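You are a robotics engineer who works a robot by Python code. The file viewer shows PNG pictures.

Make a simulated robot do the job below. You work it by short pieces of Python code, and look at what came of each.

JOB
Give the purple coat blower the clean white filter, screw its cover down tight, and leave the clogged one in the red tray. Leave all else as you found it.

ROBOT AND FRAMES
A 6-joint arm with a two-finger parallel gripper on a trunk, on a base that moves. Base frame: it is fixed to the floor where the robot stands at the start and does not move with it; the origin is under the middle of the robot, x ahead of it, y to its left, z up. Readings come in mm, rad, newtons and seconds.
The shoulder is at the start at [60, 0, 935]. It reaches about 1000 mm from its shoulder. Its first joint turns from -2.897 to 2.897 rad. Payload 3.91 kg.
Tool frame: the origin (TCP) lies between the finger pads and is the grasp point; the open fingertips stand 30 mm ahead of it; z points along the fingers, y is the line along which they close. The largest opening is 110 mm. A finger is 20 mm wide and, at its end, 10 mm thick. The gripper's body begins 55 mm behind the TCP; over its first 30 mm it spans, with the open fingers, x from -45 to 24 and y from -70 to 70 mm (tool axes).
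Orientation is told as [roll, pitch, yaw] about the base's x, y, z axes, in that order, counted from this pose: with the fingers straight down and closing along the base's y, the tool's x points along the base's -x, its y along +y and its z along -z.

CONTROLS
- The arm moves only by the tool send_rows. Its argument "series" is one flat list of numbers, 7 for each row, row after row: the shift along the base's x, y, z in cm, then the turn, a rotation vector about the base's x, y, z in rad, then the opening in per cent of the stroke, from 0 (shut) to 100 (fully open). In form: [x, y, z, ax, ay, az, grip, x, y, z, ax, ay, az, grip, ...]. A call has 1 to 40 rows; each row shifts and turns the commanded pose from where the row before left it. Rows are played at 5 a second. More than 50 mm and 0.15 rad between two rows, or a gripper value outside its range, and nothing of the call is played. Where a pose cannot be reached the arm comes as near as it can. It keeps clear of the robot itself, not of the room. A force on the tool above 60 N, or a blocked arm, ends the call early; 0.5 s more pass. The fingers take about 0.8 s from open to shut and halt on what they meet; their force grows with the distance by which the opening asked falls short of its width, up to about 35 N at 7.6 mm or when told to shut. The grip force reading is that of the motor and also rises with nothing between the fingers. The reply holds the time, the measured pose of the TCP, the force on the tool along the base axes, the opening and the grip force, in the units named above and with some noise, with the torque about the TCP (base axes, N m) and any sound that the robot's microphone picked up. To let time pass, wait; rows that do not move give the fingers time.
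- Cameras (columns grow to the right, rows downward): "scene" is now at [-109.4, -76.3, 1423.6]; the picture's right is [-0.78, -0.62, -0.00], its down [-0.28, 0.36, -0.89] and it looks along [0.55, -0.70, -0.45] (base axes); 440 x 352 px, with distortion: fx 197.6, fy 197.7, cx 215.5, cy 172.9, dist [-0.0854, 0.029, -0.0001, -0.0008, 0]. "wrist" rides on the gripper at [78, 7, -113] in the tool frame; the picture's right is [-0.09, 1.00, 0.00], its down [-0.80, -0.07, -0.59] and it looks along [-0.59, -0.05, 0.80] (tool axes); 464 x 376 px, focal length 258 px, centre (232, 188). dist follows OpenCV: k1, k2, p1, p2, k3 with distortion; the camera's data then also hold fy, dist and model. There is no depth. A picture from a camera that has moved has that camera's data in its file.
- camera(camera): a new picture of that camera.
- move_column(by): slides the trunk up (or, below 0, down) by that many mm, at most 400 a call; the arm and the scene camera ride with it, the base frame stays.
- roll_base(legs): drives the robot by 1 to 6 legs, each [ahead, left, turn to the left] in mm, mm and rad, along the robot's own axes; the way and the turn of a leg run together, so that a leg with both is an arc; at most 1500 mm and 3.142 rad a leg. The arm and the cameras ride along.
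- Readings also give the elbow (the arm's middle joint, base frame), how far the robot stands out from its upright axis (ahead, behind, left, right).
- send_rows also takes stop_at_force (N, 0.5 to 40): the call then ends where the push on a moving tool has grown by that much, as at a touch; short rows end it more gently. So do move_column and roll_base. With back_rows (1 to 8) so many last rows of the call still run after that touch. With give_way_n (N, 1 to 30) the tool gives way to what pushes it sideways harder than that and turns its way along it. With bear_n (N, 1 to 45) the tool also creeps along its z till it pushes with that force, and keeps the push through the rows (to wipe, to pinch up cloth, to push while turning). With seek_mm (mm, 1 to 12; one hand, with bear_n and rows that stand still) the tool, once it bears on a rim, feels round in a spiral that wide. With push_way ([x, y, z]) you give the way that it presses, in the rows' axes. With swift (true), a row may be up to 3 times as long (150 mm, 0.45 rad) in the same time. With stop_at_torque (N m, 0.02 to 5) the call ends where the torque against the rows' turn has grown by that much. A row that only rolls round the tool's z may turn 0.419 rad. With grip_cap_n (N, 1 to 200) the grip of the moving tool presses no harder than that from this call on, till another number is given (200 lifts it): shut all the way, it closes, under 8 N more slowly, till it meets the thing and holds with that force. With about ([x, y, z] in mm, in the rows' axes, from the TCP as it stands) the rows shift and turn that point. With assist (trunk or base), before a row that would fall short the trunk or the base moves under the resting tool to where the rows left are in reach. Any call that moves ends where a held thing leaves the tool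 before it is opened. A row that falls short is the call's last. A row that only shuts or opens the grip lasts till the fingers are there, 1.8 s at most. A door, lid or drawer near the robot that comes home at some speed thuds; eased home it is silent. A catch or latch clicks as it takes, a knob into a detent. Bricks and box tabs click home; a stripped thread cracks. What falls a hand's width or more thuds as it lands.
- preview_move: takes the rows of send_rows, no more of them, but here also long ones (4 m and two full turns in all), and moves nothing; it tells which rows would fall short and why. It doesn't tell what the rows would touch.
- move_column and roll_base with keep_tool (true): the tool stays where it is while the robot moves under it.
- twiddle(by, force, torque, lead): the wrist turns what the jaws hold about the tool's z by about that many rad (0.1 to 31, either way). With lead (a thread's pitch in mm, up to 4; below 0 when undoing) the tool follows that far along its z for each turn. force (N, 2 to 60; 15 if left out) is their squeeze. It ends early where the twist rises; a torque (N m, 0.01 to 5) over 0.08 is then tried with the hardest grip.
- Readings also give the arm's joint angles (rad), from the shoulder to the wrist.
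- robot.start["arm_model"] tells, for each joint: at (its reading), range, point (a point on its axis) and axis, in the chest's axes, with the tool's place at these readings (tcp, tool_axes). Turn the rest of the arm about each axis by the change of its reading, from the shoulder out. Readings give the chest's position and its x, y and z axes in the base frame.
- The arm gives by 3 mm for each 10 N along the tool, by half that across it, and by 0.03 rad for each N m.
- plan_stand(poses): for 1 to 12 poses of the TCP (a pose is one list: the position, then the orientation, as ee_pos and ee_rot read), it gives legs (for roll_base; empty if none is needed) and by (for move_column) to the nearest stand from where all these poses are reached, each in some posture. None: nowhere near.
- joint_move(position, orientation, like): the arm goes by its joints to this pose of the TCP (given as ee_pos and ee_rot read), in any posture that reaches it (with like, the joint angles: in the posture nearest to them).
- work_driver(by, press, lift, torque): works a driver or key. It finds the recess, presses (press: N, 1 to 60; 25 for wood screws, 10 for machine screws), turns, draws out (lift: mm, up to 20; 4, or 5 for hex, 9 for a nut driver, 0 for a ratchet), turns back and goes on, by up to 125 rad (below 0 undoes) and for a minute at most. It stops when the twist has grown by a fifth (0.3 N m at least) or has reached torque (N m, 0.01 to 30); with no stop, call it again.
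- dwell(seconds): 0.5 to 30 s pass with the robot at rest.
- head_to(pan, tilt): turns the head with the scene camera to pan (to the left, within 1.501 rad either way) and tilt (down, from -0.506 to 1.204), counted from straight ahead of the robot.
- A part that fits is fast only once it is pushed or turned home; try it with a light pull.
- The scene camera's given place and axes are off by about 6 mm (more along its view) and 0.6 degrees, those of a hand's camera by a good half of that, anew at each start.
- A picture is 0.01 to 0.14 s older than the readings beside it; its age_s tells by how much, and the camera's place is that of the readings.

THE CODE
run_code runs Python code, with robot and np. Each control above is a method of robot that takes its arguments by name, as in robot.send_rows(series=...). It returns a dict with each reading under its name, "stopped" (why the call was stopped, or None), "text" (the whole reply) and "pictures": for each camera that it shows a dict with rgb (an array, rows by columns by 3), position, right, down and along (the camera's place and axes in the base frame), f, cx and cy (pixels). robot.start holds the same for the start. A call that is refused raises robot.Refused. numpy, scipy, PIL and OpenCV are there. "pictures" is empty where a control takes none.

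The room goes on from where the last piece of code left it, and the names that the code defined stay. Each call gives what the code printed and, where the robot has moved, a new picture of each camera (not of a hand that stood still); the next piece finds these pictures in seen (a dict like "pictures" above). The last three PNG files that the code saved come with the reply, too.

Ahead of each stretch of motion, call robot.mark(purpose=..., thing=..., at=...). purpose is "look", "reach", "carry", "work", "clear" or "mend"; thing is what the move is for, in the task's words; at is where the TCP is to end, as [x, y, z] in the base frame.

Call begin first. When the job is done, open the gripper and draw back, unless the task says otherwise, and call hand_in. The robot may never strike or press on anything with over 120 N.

Request:
begin()

```text
The code runs in /workdir/runs/start0.
time_s: 0.0
ee_pos: [356.7, -209.5, 1041.8]
ee_rot: [-0.001, 0.0, 0.0]
ft_force: [-0.5, -0.6, 0.2]
ft_torque: [0.0, 0.0, -0.01]
width: 110.1
finger_force: 0.1
joint angles: [0.435, 0.145, 0.0, 1.625, 0.0, 1.372, -0.435]
elbow: [69.9, -4.5, 1369.6]
trunk travel left (down, up): [-350.0, 190.0]
robot x, y, heading: [-4.6, 0.8, 0.003]
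stands out: [430.0, 280.0, 280.0, 280.0]
chest position: [-0.1, -0.8, 935.3]
chest axes: [[1.0, 0.0, -0.0002], [0.0, 1.0, 0.0005], [0.0002, -0.0005, 1.0]]
head pan, tilt: [-0.899, 0.471]
at 0 s; pictures: scene, wrist
```

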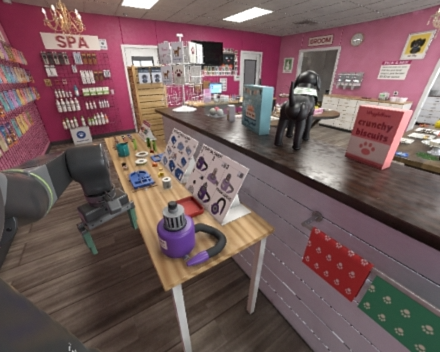

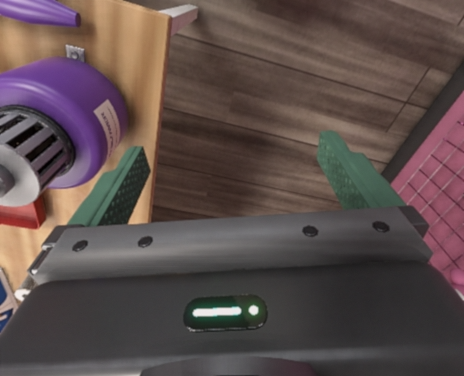

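```python
from PIL import Image
import cv2
print(robot.start.keys())
for k,v in robot.start.items():
    if k!='pictures': print(k, v)
for n,p in robot.start['pictures'].items():
    print(n, {k:v for k,v in p.items() if k!='rgb'})
def save(p,name,box=None,s=3):
    a=p['rgb'] if isinstance(p,dict) else p
    if box: a=a[box[1]:box[3],box[0]:box[2]]
    a=cv2.resize(np.ascontiguousarray(a),None,fx=s,fy=s,interpolation=cv2.INTER_CUBIC)
    Image.fromarray(a).save(name)
P0=robot.start['pictures']
save(P0['scene'],'s.png',(90,110,290,310),5)
save(P0['wrist'],'w.png',None,2.5)
```

```text
dict_keys(['stopped', 'text', 'time_s', 'ee_pos', 'ee_rot', 'ft_force', 'ft_torque', 'width', 'finger_force', 'joint angles', 'elbow', 'trunk travel left (down, up)', 'robot x, y, heading', 'stands out', 'chest position', 'chest axes', 'head pan, tilt', 'pictures', 'arm_model'])
stopped None
text time_s: 0.0
ee_pos: [356.7, -209.5, 1041.8]
ee_rot: [-0.001, 0.0, 0.0]
ft_force: [-0.5, -0.6, 0.2]
ft_torque: [0.0, 0.0, -0.01]
width: 110.1
finger_force: 0.1
joint angles: [0.435, 0.145, 0.0, 1.625, 0.0, 1.372, -0.435]
elbow: [69.9, -4.5, 1369.6]
trunk travel left (down, up): [-350.0, 190.0]
robot x, y, heading: [-4.6, 0.8, 0.003]
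stands out: [430.0, 280.0, 280.0, 280.0]
chest position: [-0.1, -0.8, 935.3]
chest axes: [[1.0, 0.0, -0.0002], [0.0, 1.0, 0.0005], [0.0002, -0.0005, 1.0]]
head pan, tilt: [-0.899, 0.471]
time_s 0.0
ee_pos [356.7, -209.5, 1041.8]
ee_rot [-0.001, 0.0, 0.0]
ft_force [-0.5, -0.6, 0.2]
ft_torque [0.0, 0.0, -0.01]
width 110.1
finger_force 0.1
joint angles [0.435, 0.145, 0.0, 1.625, 0.0, 1.372, -0.435]
elbow [69.9, -4.5, 1369.6]
trunk travel left (down, up) [-350.0, 190.0]
robot x, y, heading [-4.6, 0.8, 0.003]
stands out [430.0, 280.0, 280.0, 280.0]
chest position [-0.1, -0.8, 935.3]
chest axes [[1.0, 0.0, -0.0002], [0.0, 1.0, 0.0005], [0.0002, -0.0005, 1.0]]
head pan, tilt [-0.899, 0.471]
arm_model {'at': [0.43406, 0.14486, 0.0, 1.62455, 0.0, 1.372, -0.43406], 'range': [[-2.86234, 2.86234], [-1.46608, 2.05949], [0.0, 0.0], [0.03491, 2.6529], [-2.86234, 2.86234], [-2.00713, 2.00713], [-3.00197, 3.00197]], 'point': [[59.8, 0.3, -179.9], [59.8, 0.4, 0.1], [76.7, -7.3, 127.8], [71.2, -4.7, 432.8], [164.7, -48.1, 361.1], [355.1, -208.1, 312.9], [355.1, -208.1, 242.9]], 'axis': [[0.0002, -0.0005, -1.0], [0.4205, 0.9073, -0.0003], [0.0, 0.0, 0.0], [0.4205, 0.9073, -0.0003], [0.8895, -0.4124, -0.197], [0.4205, 0.9073, -0.0004], [0.0002, -0.0005, -1.0]], 'slides': [False, False, False, False, False, False, False], 'tcp': [355.1, -208.2, 107.9], 'tool_axes': [[-1.0, 0.0, -0.0002], [0.0, 1.0, -0.0005], [0.0002, -0.0005, -1.0]]}
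scene {'position': array([-109.4,  -76.3, 1423.6]), 'right': array([-7.825e-01, -6.227e-01, -1.000e-04]), 'down': array([-0.283 ,  0.3558, -0.8907]), 'along': array([ 0.5546, -0.6969, -0.4547]), 'f': 197.6, 'cx': 215.5, 'cy': 172.9, 'fy': 197.7, 'dist': array([-0.0854,  0.029 , -0.0001, -0.0008,  0.    ]), 'model': 'radial', 'age_s': 0.117}
wrist {'position': array([ 276.8, -201.7, 1153.7]), 'right': array([ 8.810e-02,  9.961e-01, -6.000e-04]), 'down': array([ 0.8017, -0.0705,  0.5936]), 'along': array([ 0.5912, -0.0529, -0.8049]), 'f': 258.0, 'cx': 232.0, 'cy': 188.0, 'age_s': 0.129}
at 0 s; pictures: s.png, w.png
```

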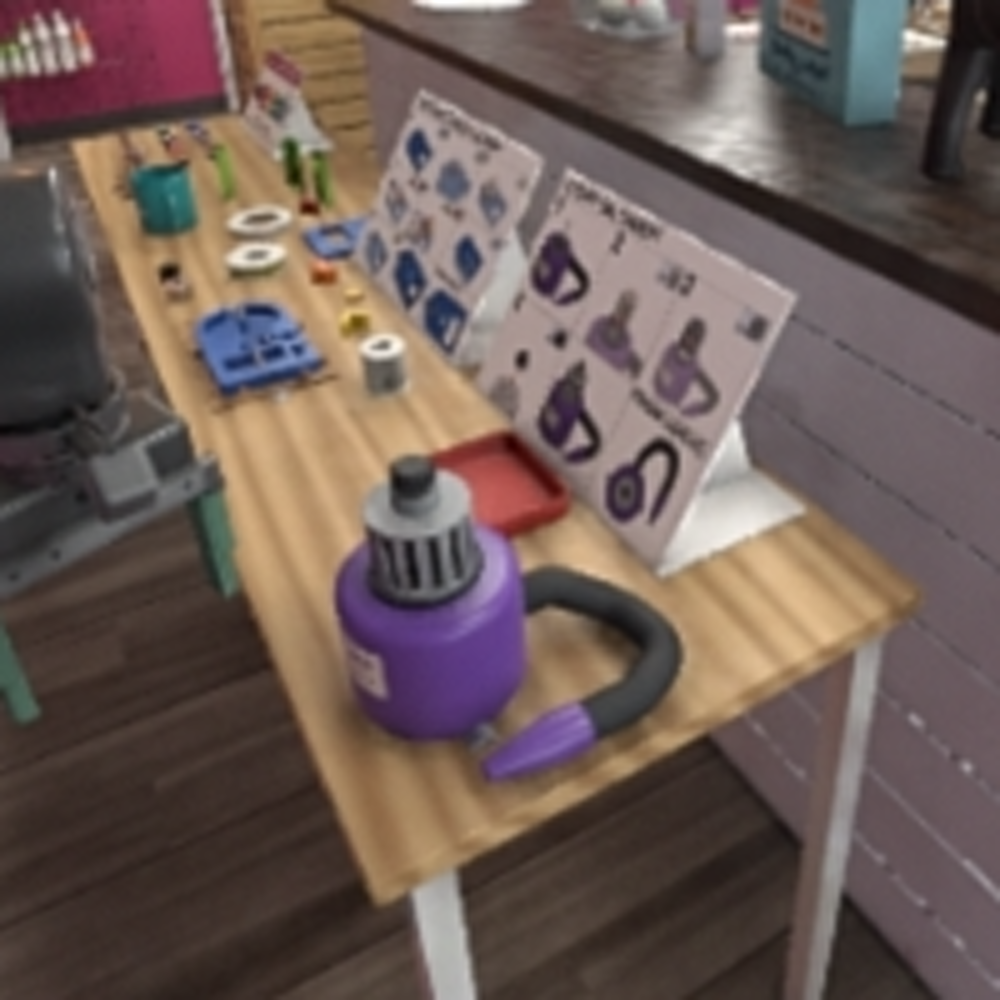

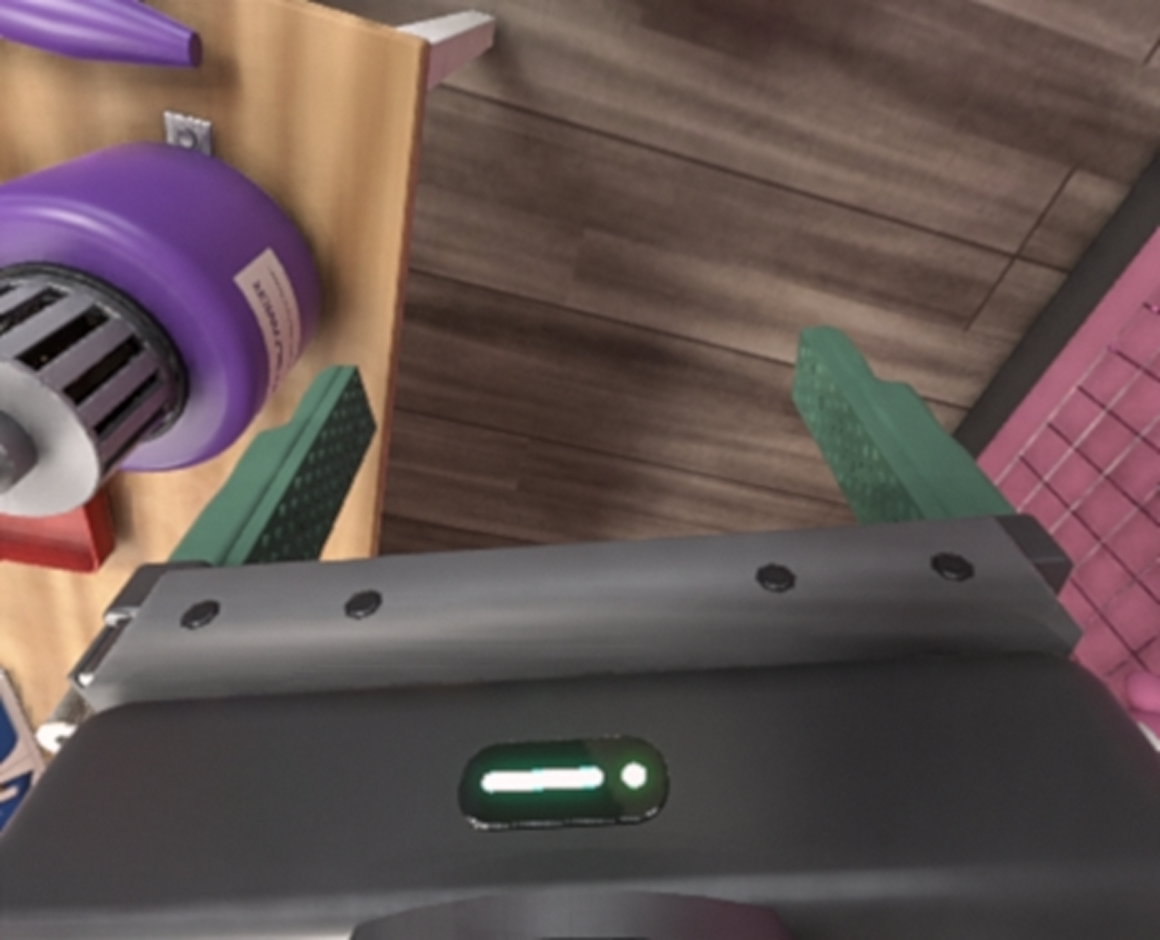

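```python
def ray(p,u,v):
    f=p['f']; fy=p.get('fy',f)
    if 'dist' in p and p['dist'] is not None:
        K=np.array([[f,0,p['cx']],[0,fy,p['cy']],[0,0,1.]])
        x,y=cv2.undistortPoints(np.array([[[u,v]]],float),K,np.array(p['dist'],float))[0,0]
    else: x,y=(u-p['cx'])/f,(v-p['cy'])/fy
    d=np.array(p['along'])+x*np.array(p['right'])+y*np.array(p['down'])
    return np.array(p['position'],float),d/np.linalg.norm(d)
def proj(p,X):
    X=np.atleast_2d(np.array(X,float))-np.array(p['position'])
    c=np.stack([X@np.array(p['right']),X@np.array(p['down']),X@np.array(p['along'])],1)
    f=p['f']; fy=p.get('fy',f)
    x=c[:,0]/c[:,2]; y=c[:,1]/c[:,2]
    if 'dist' in p and p['dist'] is not None:
        k1,k2,p1,p2,k3=p['dist']; r2=x*x+y*y
        g=1+k1*r2+k2*r2**2+k3*r2**3
        x,y=x*g+2*p1*x*y+p2*(r2+2*x*x), y*g+p1*(r2+2*y*y)+2*p2*x*y
    return np.stack([p['cx']+f*x,p['cy']+fy*y],1)
def onz(p,u,v,z):
    o,d=ray(p,u,v); return o+d*(z-o[2])/d[2]
def tri(*obs):
    A=np.zeros((3,3));b=np.zeros(3);R=[]
    for p,u,v in obs:
        o,d=ray(p,u,v);M=np.eye(3)-np.outer(d,d);A+=M;b+=M@o;R.append((o,M))
    X=np.linalg.solve(A,b)
    return X,[round(float(np.linalg.norm(M@(X-o))),1) for o,M in R]
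def avg(cam,n=8):
    L=[robot.camera(camera=cam)['pictures'][cam] for i in range(n)]
    p=dict(L[-1]); p['rgb']=np.mean([q['rgb'].astype(float) for q in L],0).round().astype(np.uint8)
    for k in ['position','right','down','along']: p[k]=np.mean([q[k] for q in L],0)
    return p
np.set_printoptions(precision=1,suppress=True)
S0=avg('scene'); W0=avg('wrist')
s=lambda x,y:(90+(x+.5)/5-.5,110+(y+.5)/5-.5)
w=lambda x,y:((x+.5)/2.5-.5,(y+.5)/2.5-.5)
print('table corner',tri((S0,*s(378,892)),(W0,*w(428,43))))
print('nozzle tip',tri((S0,*s(490,770)),(W0,*w(196,48))))
print('bolt',tri((S0,*s(485,738)),(W0,*w(188,140))))
save(S0,'s.png',(175,135,255,230),12)
save(S0,'s2.png',(140,165,235,275),10)
```

```text
table corner (array([ 288.6, -286.8,  756.4]), [4.9, 4.9])
nozzle tip (array([ 280.9, -393.3,  785.4]), [5.5, 5.5])
bolt (array([ 322.1, -427.6,  759.5]), [3.7, 3.7])
at 0 s; pictures: s.png, s2.png
```

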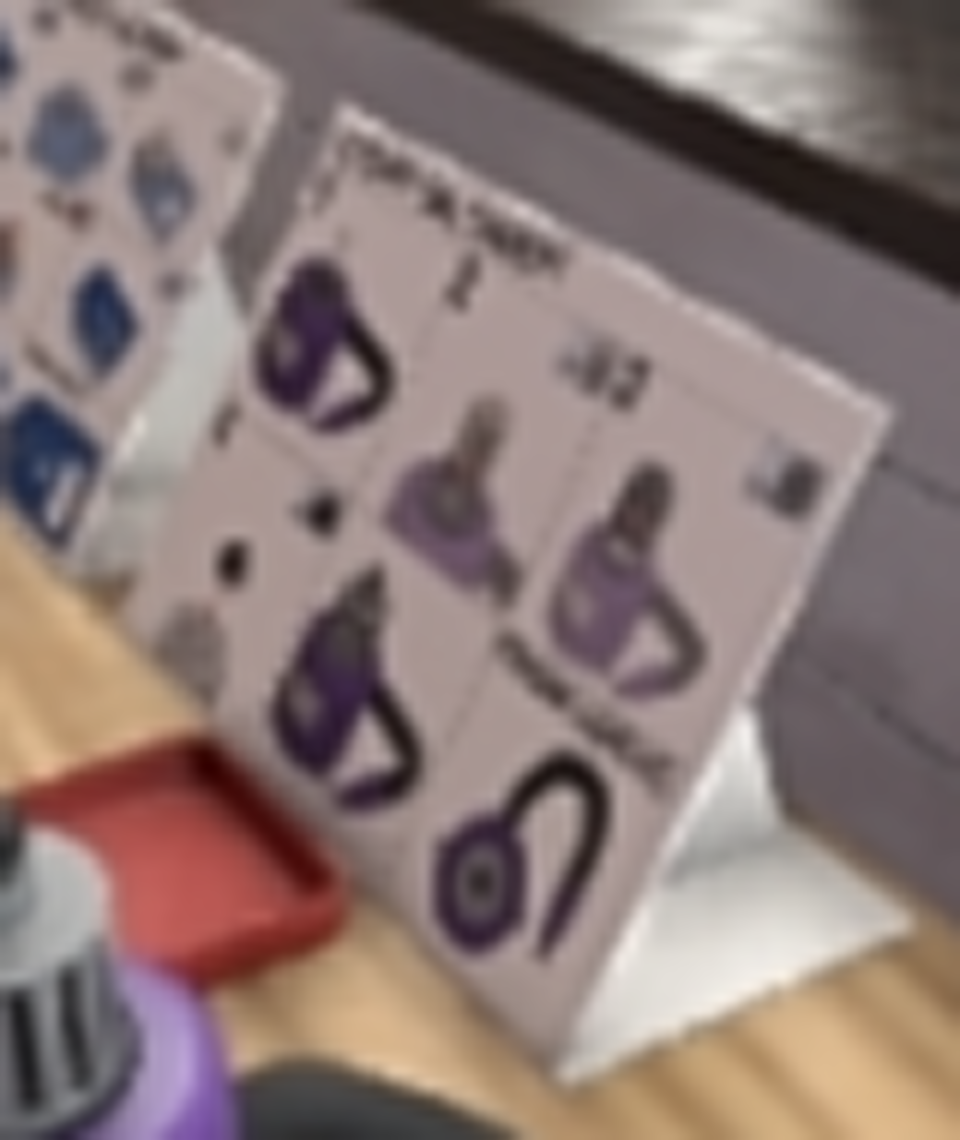

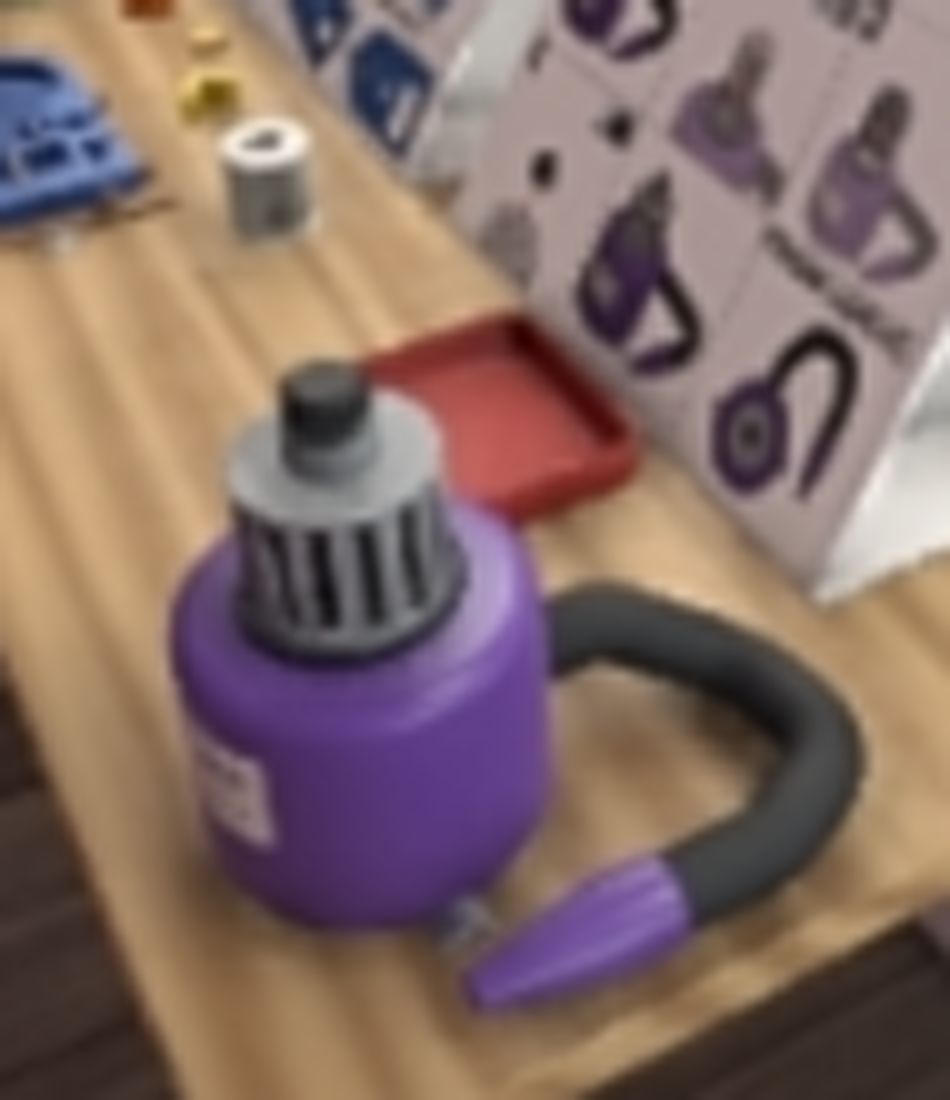

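```python
s2=lambda x,y:(140+(x+.5)/10-.5,165+(y+.5)/10-.5)
ZT=755
for n,uv in dict(corner=s(378,892),corner2=s(920,597),farL=s(72,143),farR=s(240,115),edge=s(230,570),filt=s2(270,220),trayA=s2(640,470),trayB=s2(520,525),cardR=s(660,575),cardL=s(470,400),cardback=s(805,510),blue=s(230,390),blue2=s(330,365),yel=s(355,330)).items():
    print(n,onz(S0,*uv,ZT))
print('cover top', tri((S0,*s2(335,452)),(W0,*w(5,437))))
print('ring', tri((S0,*s2(350,580)),(W0,*w(60,360))))
for z in [960,980,1000,1020]:
    print(z,onz(S0,*s2(325,380),z))
save(W0,'w.png',(0,20,160,260),5)
```

```text
corner [ 289.  -292.3  755. ]
corner2 [ 115.8 -809.9  755. ]
farL [2298.2 -986.3  755. ]
farR [ 2182.4 -1366.    755. ]
edge [ 671.5 -414.5  755. ]
filt [ 835.3 -745.8  755. ]
trayA [ 471.1 -702.3  755. ]
trayB [ 489.5 -629.   755. ]
cardR [ 332.9 -680.5  755. ]
cardL [ 719.6 -790.1  755. ]
cardback [ 271.4 -859.5  755. ]
blue [ 984.7 -608.   755. ]
blue2 [ 935.7 -732.1  755. ]
yel [ 992.3 -818.   755. ]
cover top (array([ 403.4, -453. ,  939.7]), [7.8, 7.8])
ring (array([ 384.4, -439.5,  901.7]), [2.2, 2.2])
960 [ 429.7 -474.2  960. ]
980 [ 406.4 -457.   980. ]
1000 [ 383.2 -439.9 1000. ]
1020 [ 359.9 -422.7 1020. ]
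at 0 s; pictures: w.png
```

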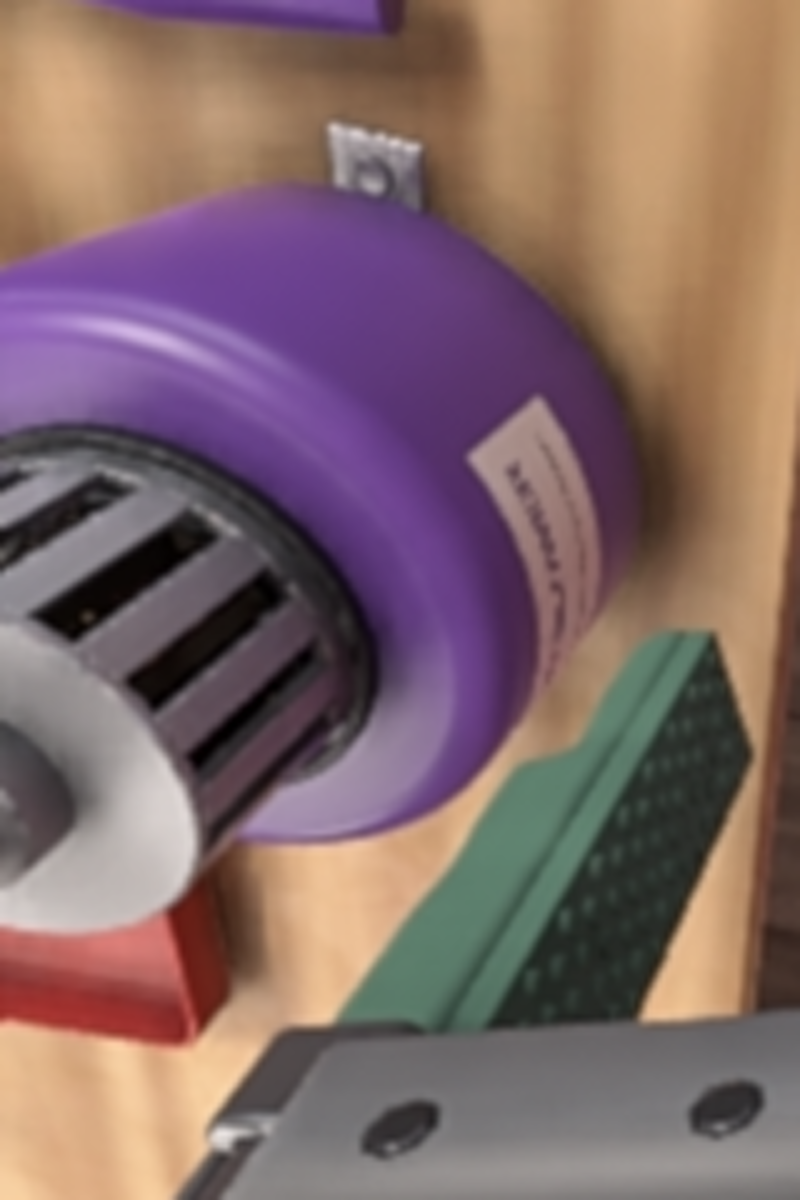

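```python
for uv in [(378,178),(420,115),(460,64)]:
    print('wall',onz(W0,*uv,0))
print('leg',onz(W0,*w(485,25),0))
for uv in [(170,110),(160,190),(152,220)]: print('edge',onz(W0,*uv,755))
poses=[[410,-460,960,0,0,-1.9],[410,-460,1100,0,0,-1.9],[835,-746,790,0,0,-1.6],[835,-746,950,0,0,-1.6],[520,-690,790,0,0,-1.9],[600,-500,790,0,0,-1.9]]
print(robot.plan_stand(poses=poses)['text'])
save(S0,'s.png',None,3)
```

```text
wall [1126.5  513.6    0. ]
wall [784.8 619.6   0. ]
wall [576.9 709.3   0. ]
leg [ 299.7 -346.1    0. ]
edge [ 409.5 -311.5  755. ]
edge [ 562.2 -366.8  755. ]
edge [ 638.5 -403.8  755. ]
legs: [[600.0, -150.0, 0.0]]
by: 100.0
at 0 s; pictures: scene, wrist, s.png
```

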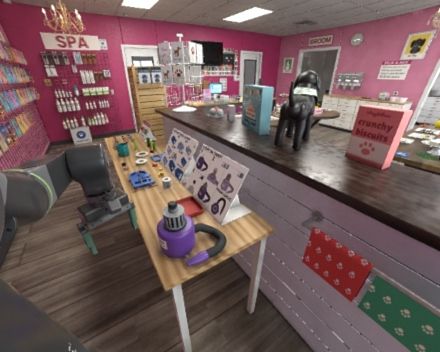

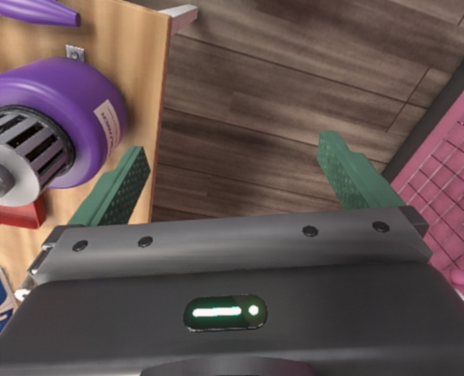

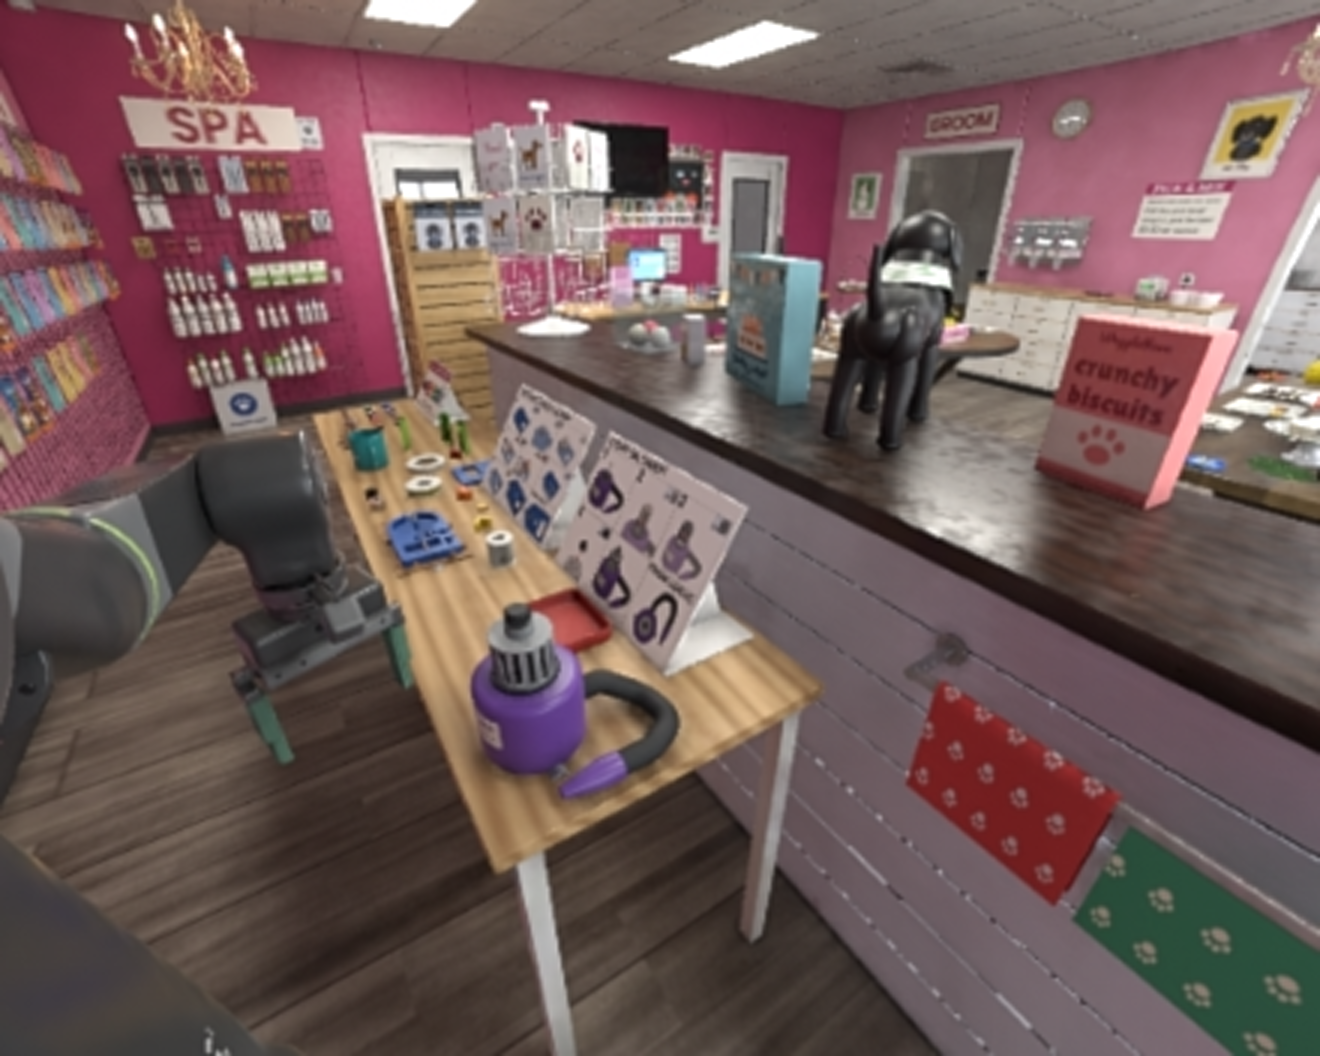

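```python
th=-0.33
D=np.array([685,-21.]); c,sn=np.cos(-th/2),np.sin(-th/2)
a,l=np.array([[c,-sn],[sn,c]])@D/(np.sin(th/2)/(th/2))
print(a,l)
robot.mark(purpose='reach',thing='purple coat blower',at=[950,-335,1042])
r=robot.roll_base(legs=[[float(a),float(l),th]])
print(r['text'])
robot.mark(purpose='look',thing='purple coat blower',at=[float(x) for x in r['ee_pos']])
r=robot.head_to(pan=-1.3,tilt=0.8)
print(r['text'])
S1=avg('scene'); W1=avg('wrist',4)
save(S1,'s.png',None,3)
```

```text
682.2373129450273 92.21592179292617
time_s: 3.8
ee_pos: [946.6, -330.0, 1042.6]
ee_rot: [-0.001, 0.0, -0.323]
ft_force: [0.5, 0.7, 0.2]
ft_torque: [-0.03, -0.01, 0.0]
width: 110.1
finger_force: 0.1
joint angles: [0.435, 0.145, 0.0, 1.625, 0.0, 1.374, -0.435]
elbow: [741.6, -47.4, 1367.8]
trunk travel left (down, up): [-350.0, 190.0]
robot x, y, heading: [676.0, -22.2, -0.32]
stands out: [430.0, 280.0, 280.0, 280.0]
chest position: [674.5, -19.6, 934.7]
chest axes: [[0.9485, -0.3166, 0.0], [0.3166, 0.9485, 0.0005], [-0.0002, -0.0004, 1.0]]
head pan, tilt: [-0.899, 0.471]
time_s: 5.1
ee_pos: [946.9, -330.1, 1042.5]
ee_rot: [-0.001, 0.0, -0.323]
ft_force: [-0.3, -0.5, -0.1]
ft_torque: [0.02, -0.01, 0.0]
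width: 110.1
finger_force: 0.0
joint angles: [0.435, 0.145, 0.0, 1.625, 0.0, 1.372, -0.435]
elbow: [741.6, -47.4, 1367.8]
trunk travel left (down, up): [-350.0, 190.0]
robot x, y, heading: [676.0, -22.2, -0.32]
stands out: [430.0, 280.0, 280.0, 280.0]
chest position: [674.6, -19.7, 934.7]
chest axes: [[0.9485, -0.3166, -0.0002], [0.3166, 0.9485, 0.0005], [0.0, -0.0005, 1.0]]
head pan, tilt: [-1.299, 0.799]
at 5 s; pictures: scene, wrist, s.png
```

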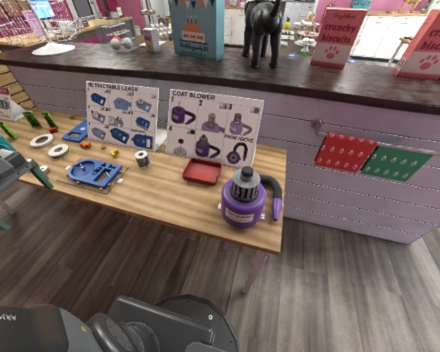

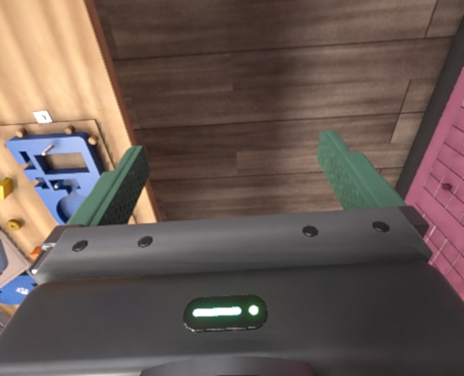

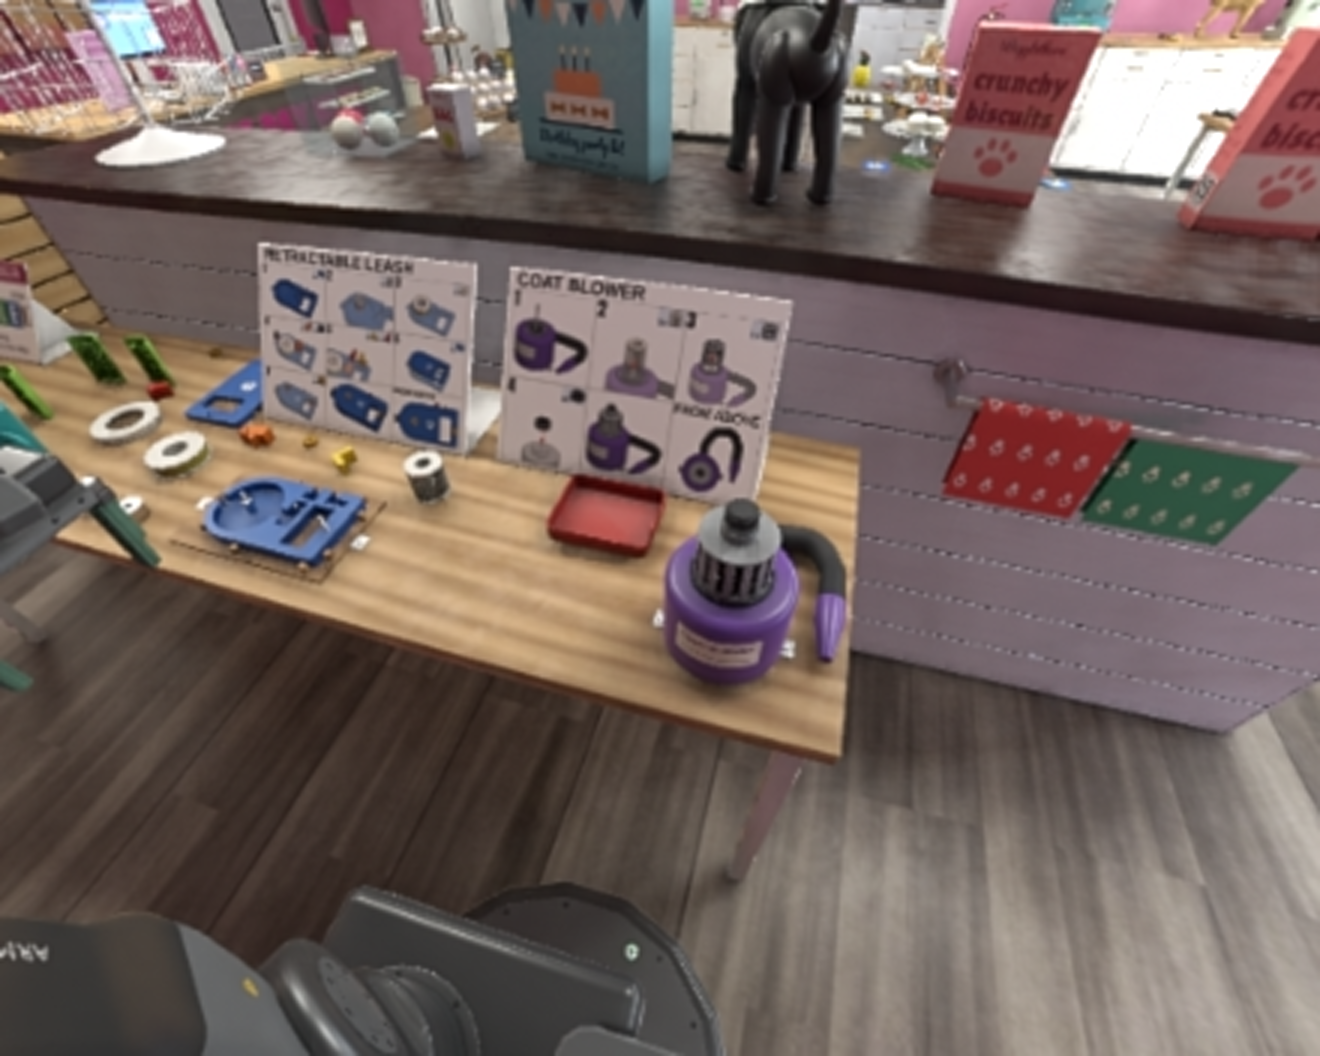

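```python
S1=avg('scene',16)
print({k:v for k,v in S1.items() if k!='rgb'})
save(S1,'s.png',(160,82,270,170),11)
save(S1,'s2.png',(175,150,295,260),10)
save(S1,'s3.png',(110,135,170,190),16)
```

```text
{'position': array([ 509.8,  -50.7, 1393.5]), 'right': array([-1. ,  0.1,  0. ]), 'down': array([ 0. ,  0.7, -0.7]), 'along': array([-0. , -0.7, -0.7]), 'f': 197.6, 'cx': 215.5, 'cy': 172.9, 'fy': 197.7, 'dist': array([-0.1,  0. , -0. , -0. ,  0. ]), 'model': 'radial', 'age_s': 0.12}
at 5 s; pictures: s.png, s2.png, s3.png
```

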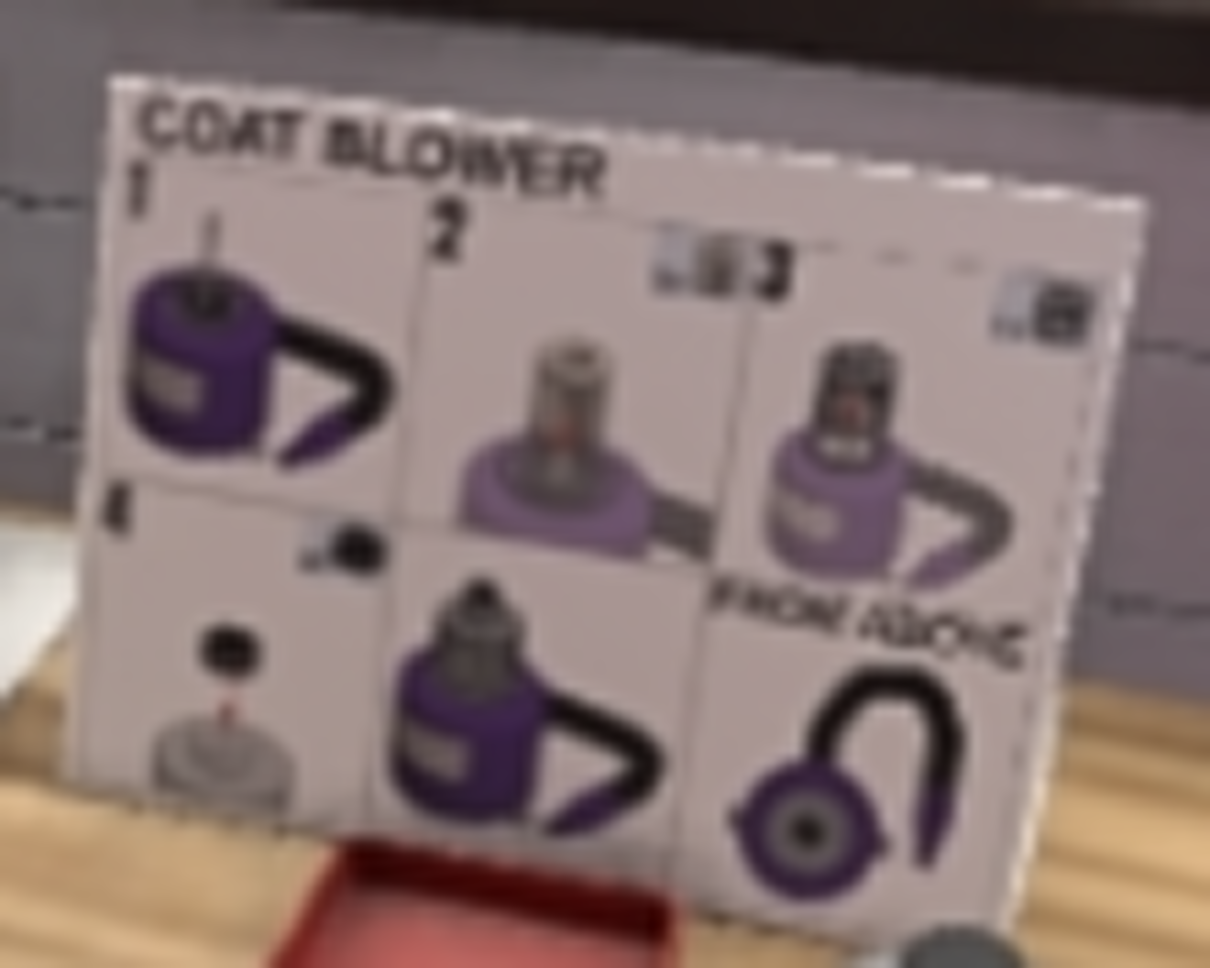

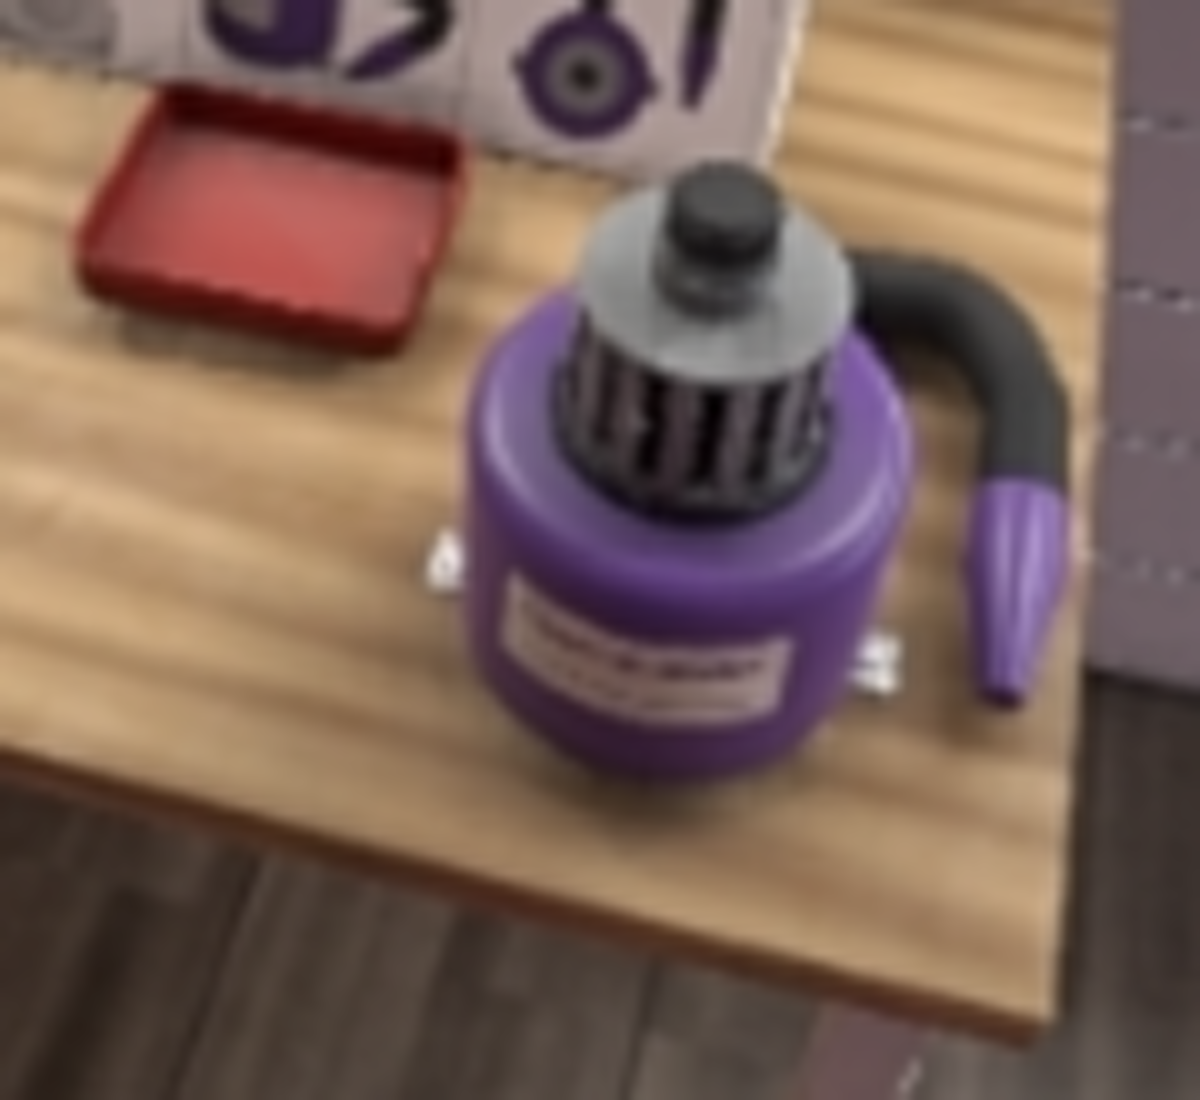

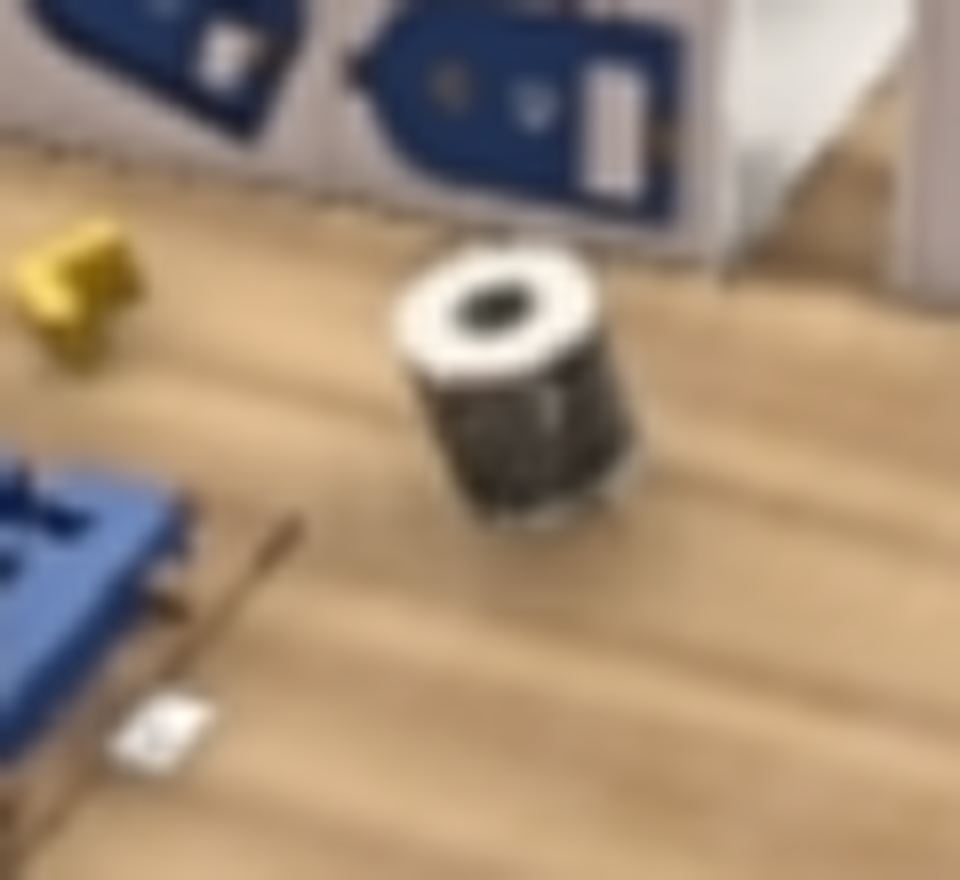

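```python
def crop(x0,y0,k): return lambda x,y:(x0+(x+.5)/k-.5,y0+(y+.5)/k-.5)
a2=crop(175,150,10); a3=crop(110,135,16); a1=crop(160,82,11); b1=crop(175,135,12)
print('knob top',tri((S0,*s2(325,383)),(S1,*a2(725,198))))
print('cover top',tri((S0,*s2(335,455)),(S1,*a2(716,280))))
print('corner',tri((S0,*s(378,892)),(S1,*a2(1052,1015)),(W0,*w(428,43))))
print('bolt',tri((S0,*s2(465,930)),(S1,*a2(880,665)),(W0,*w(188,140))))
print('filter top',tri((S0,*s2(263,142)),(S1,*a3(497,308))))
print('tray far left',tri((S0,*s2(515,315)),(S1,*a2(162,88))))
print('tray far right',tri((S0,*s2(637,435)),(S1,*a2(465,140))))
print('card TR',tri((S0,*b1(892,410)),(S1,*a1(1145,203))))
print('card TL',tri((S0,*b1(343,103)),(S1,*a1(110,78))))
for uv in [(75,250),(405,330),(162,88),(465,140)]: print('tray',onz(S1,*a2(*uv),778))
for z in [942]:
    print(onz(S1,*a2(578,270),z),onz(S1,*a2(855,290),z))
print(onz(S1,*a2(665,195),978),onz(S1,*a2(783,205),978))
print(onz(S1,*a3(395,325),810),onz(S1,*a3(600,295),810))
```

```text
knob top (array([ 397.4, -451.3,  987.6]), [1.6, 1.6])
cover top (array([ 396.5, -450.6,  954. ]), [1.0, 1.0])
corner (array([ 287.5, -288.9,  762.2]), [2.8, 6.9, 8.2])
bolt (array([ 319.4, -423.7,  767.8]), [1.3, 3.7, 4.8])
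filter top (array([ 807.7, -729.1,  830.9]), [0.7, 0.7])
tray far left (array([ 588.5, -729. ,  793.2]), [0.8, 0.8])
tray far right (array([ 453.5, -682.1,  799. ]), [0.2, 0.2])
card TR (array([ 275.3, -804.2, 1031.8]), [0.1, 0.1])
card TL (array([ 670.9, -934.6, 1035.1]), [2.0, 2.0])
tray [ 624.3 -644.2  778. ]
tray [ 484.4 -591.3  778. ]
tray [ 590.6 -747.3  778. ]
tray [ 451.5 -704.7  778. ]
[ 435.9 -469.5  942. ] [ 350.5 -456.6  942. ]
[ 412.4 -465.3  978. ] [ 377.7 -459.3  978. ]
[ 847.3 -749.6  810. ] [ 790.  -759.5  810. ]
at 5 s; pictures: none, as the robot has not moved
```

```python
from scipy.spatial.transform import Rotation as Rot
from scipy.interpolate import PchipInterpolator
R0=np.diag([-1.,1,-1])
def Rof(e): return Rot.from_euler('xyz',e)
ST={'r':r,'g':100.}
def now():
    q=robot.camera(camera='wrist'); return q
def mkrows(wps,vmax=40.,wmax=0.13,start=None,g0=None,ease=True,nmin=1,gspan=(0,1)):
    """wps: list of (pos, euler or yaw or None, grip% or None)"""
    st=start or ST['r']
    p=np.array(st['ee_pos'],float); R=Rof(st['ee_rot']); g=ST['g'] if g0 is None else g0
    Ps=[p];Es=[np.array(st['ee_rot'],float)];Gs=[g]
    for pos,e,gg in wps:
        Ps.append(np.array(pos,float))
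        if e is None: e=Es[-1].copy()
        elif np.isscalar(e): e=np.array([0,0,e],float)
        e=np.array(e,float); e[2]=Es[-1][2]+((e[2]-Es[-1][2]+np.pi)%(2*np.pi)-np.pi)
        Es.append(e); Gs.append(Gs[-1] if gg is None else gg)
    T=[0]
    for i in range(1,len(Ps)):
        T.append(T[-1]+max(np.linalg.norm(Ps[i]-Ps[i-1])/vmax,(Rof(Es[i])*Rof(Es[i-1]).inv()).magnitude()/wmax,1e-3))
    f=PchipInterpolator(T,np.c_[Ps,Es,Gs])
    tt=np.linspace(0,T[-1],2000); X=f(tt)
    ds=np.maximum(np.linalg.norm(np.diff(X[:,:3],axis=0),axis=1)/vmax,np.linalg.norm(np.diff(X[:,3:6],axis=0),axis=1)/wmax)+1e-9
    S=np.r_[0,np.cumsum(ds)]
    n=max(int(np.ceil(S[-1]+(1.6 if ease else 0))),nmin)
    wgt=np.ones(n)
    if ease and n>=4: wgt[0]=wgt[-1]=0.4; wgt[1]=wgt[-2]=0.8
    u=np.r_[0,np.cumsum(wgt)]/wgt.sum()*S[-1]
    Y=f(np.interp(u,S,tt))
    rows=[]
    for i in range(1,len(Y)):
        rv=(Rof(Y[i,3:6])*Rof(Y[i-1,3:6]).inv()).as_rotvec()
        rows.append([*((Y[i,:3]-Y[i-1,:3])/10),*rv,float(np.clip(Y[i,6],0,100))])
    return rows
flat=lambda rows:[float(x) for rr in rows for x in rr]
def brief(q):
    print({k:q.get(k) for k in ['time_s','stopped','ee_pos','ee_rot','ft_force','ft_torque','width','finger_force','joint angles']})
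    extra=[l for l in q['text'].split('\n') if l.split(':')[0] not in ['time_s','ee_pos','ee_rot','ft_force','ft_torque','width','finger_force','joint angles','elbow','trunk travel left (down, up)','robot x, y, heading','stands out','chest position','chest axes','head pan, tilt']]
    if extra: print('  ',extra)
def send(rows,**kw):
    q=robot.send_rows(series=flat(rows),**kw); ST['r']=q; ST['g']=rows[-1][6]; brief(q); return q
def go(wps,vmax=40.,wmax=0.13,ease=True,nmin=1,**kw):
    return send(mkrows(wps,vmax,wmax,ease=ease,nmin=nmin),**kw)
pc=lambda mm:mm/110*100
rows=mkrows([((690,-440,1085),-1.1,100),((420,-440,1085),-1.9,pc(70))])
print(len(rows)); print(robot.preview_move(series=flat(rows))['text'])
st=dict(ee_pos=[420,-440,1085],ee_rot=[0,0,-1.9])
for tgt in [(812,-733,800),(812,-733,920),(535,-665,810),(398,-451,1100)]:
    print(tgt,robot.preview_move(series=flat(mkrows([(tgt,-1.9,None)],start=ST['r'])))['text'])
```

```text
16
every row is in reach
(812, -733, 800) every row is in reach
(812, -733, 920) every row is in reach
(535, -665, 810) every row is in reach
(398, -451, 1100) every row is in reach
at 5 s; pictures: scene, wrist
```

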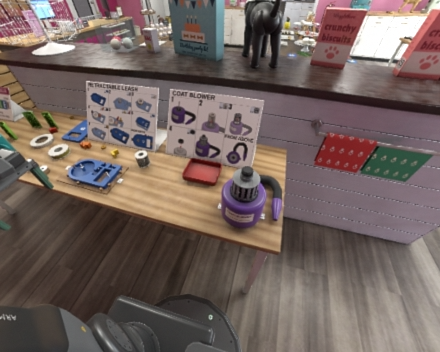

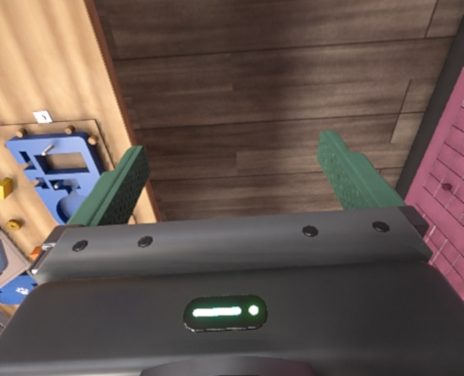

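```python
robot.mark(purpose='reach',thing='knob of the cover',at=[398,-451,1035])
r=go([((700,-420,1065),-1.2,90),((470,-447,1060),-1.9,pc(70))])
W2=avg('wrist',6); S2=avg('scene',4)
save(W2,'w.png',None,3)
```

```text
{'time_s': 8.9, 'stopped': None, 'ee_pos': [469.4, -446.7, 1059.6], 'ee_rot': [0.002, 0.004, -1.9], 'ft_force': [-1.2, 0.3, -0.2], 'ft_torque': [0.02, -0.01, -0.01], 'width': 70.4, 'finger_force': 0.1, 'joint angles': [1.686, 0.412, 0.0, 1.25, 0.002, 1.48, -0.11]}
   ["joints allow a turn about the tool's z of: [2.967, -2.793]"]
at 9 s; pictures: scene, wrist, w.png
```

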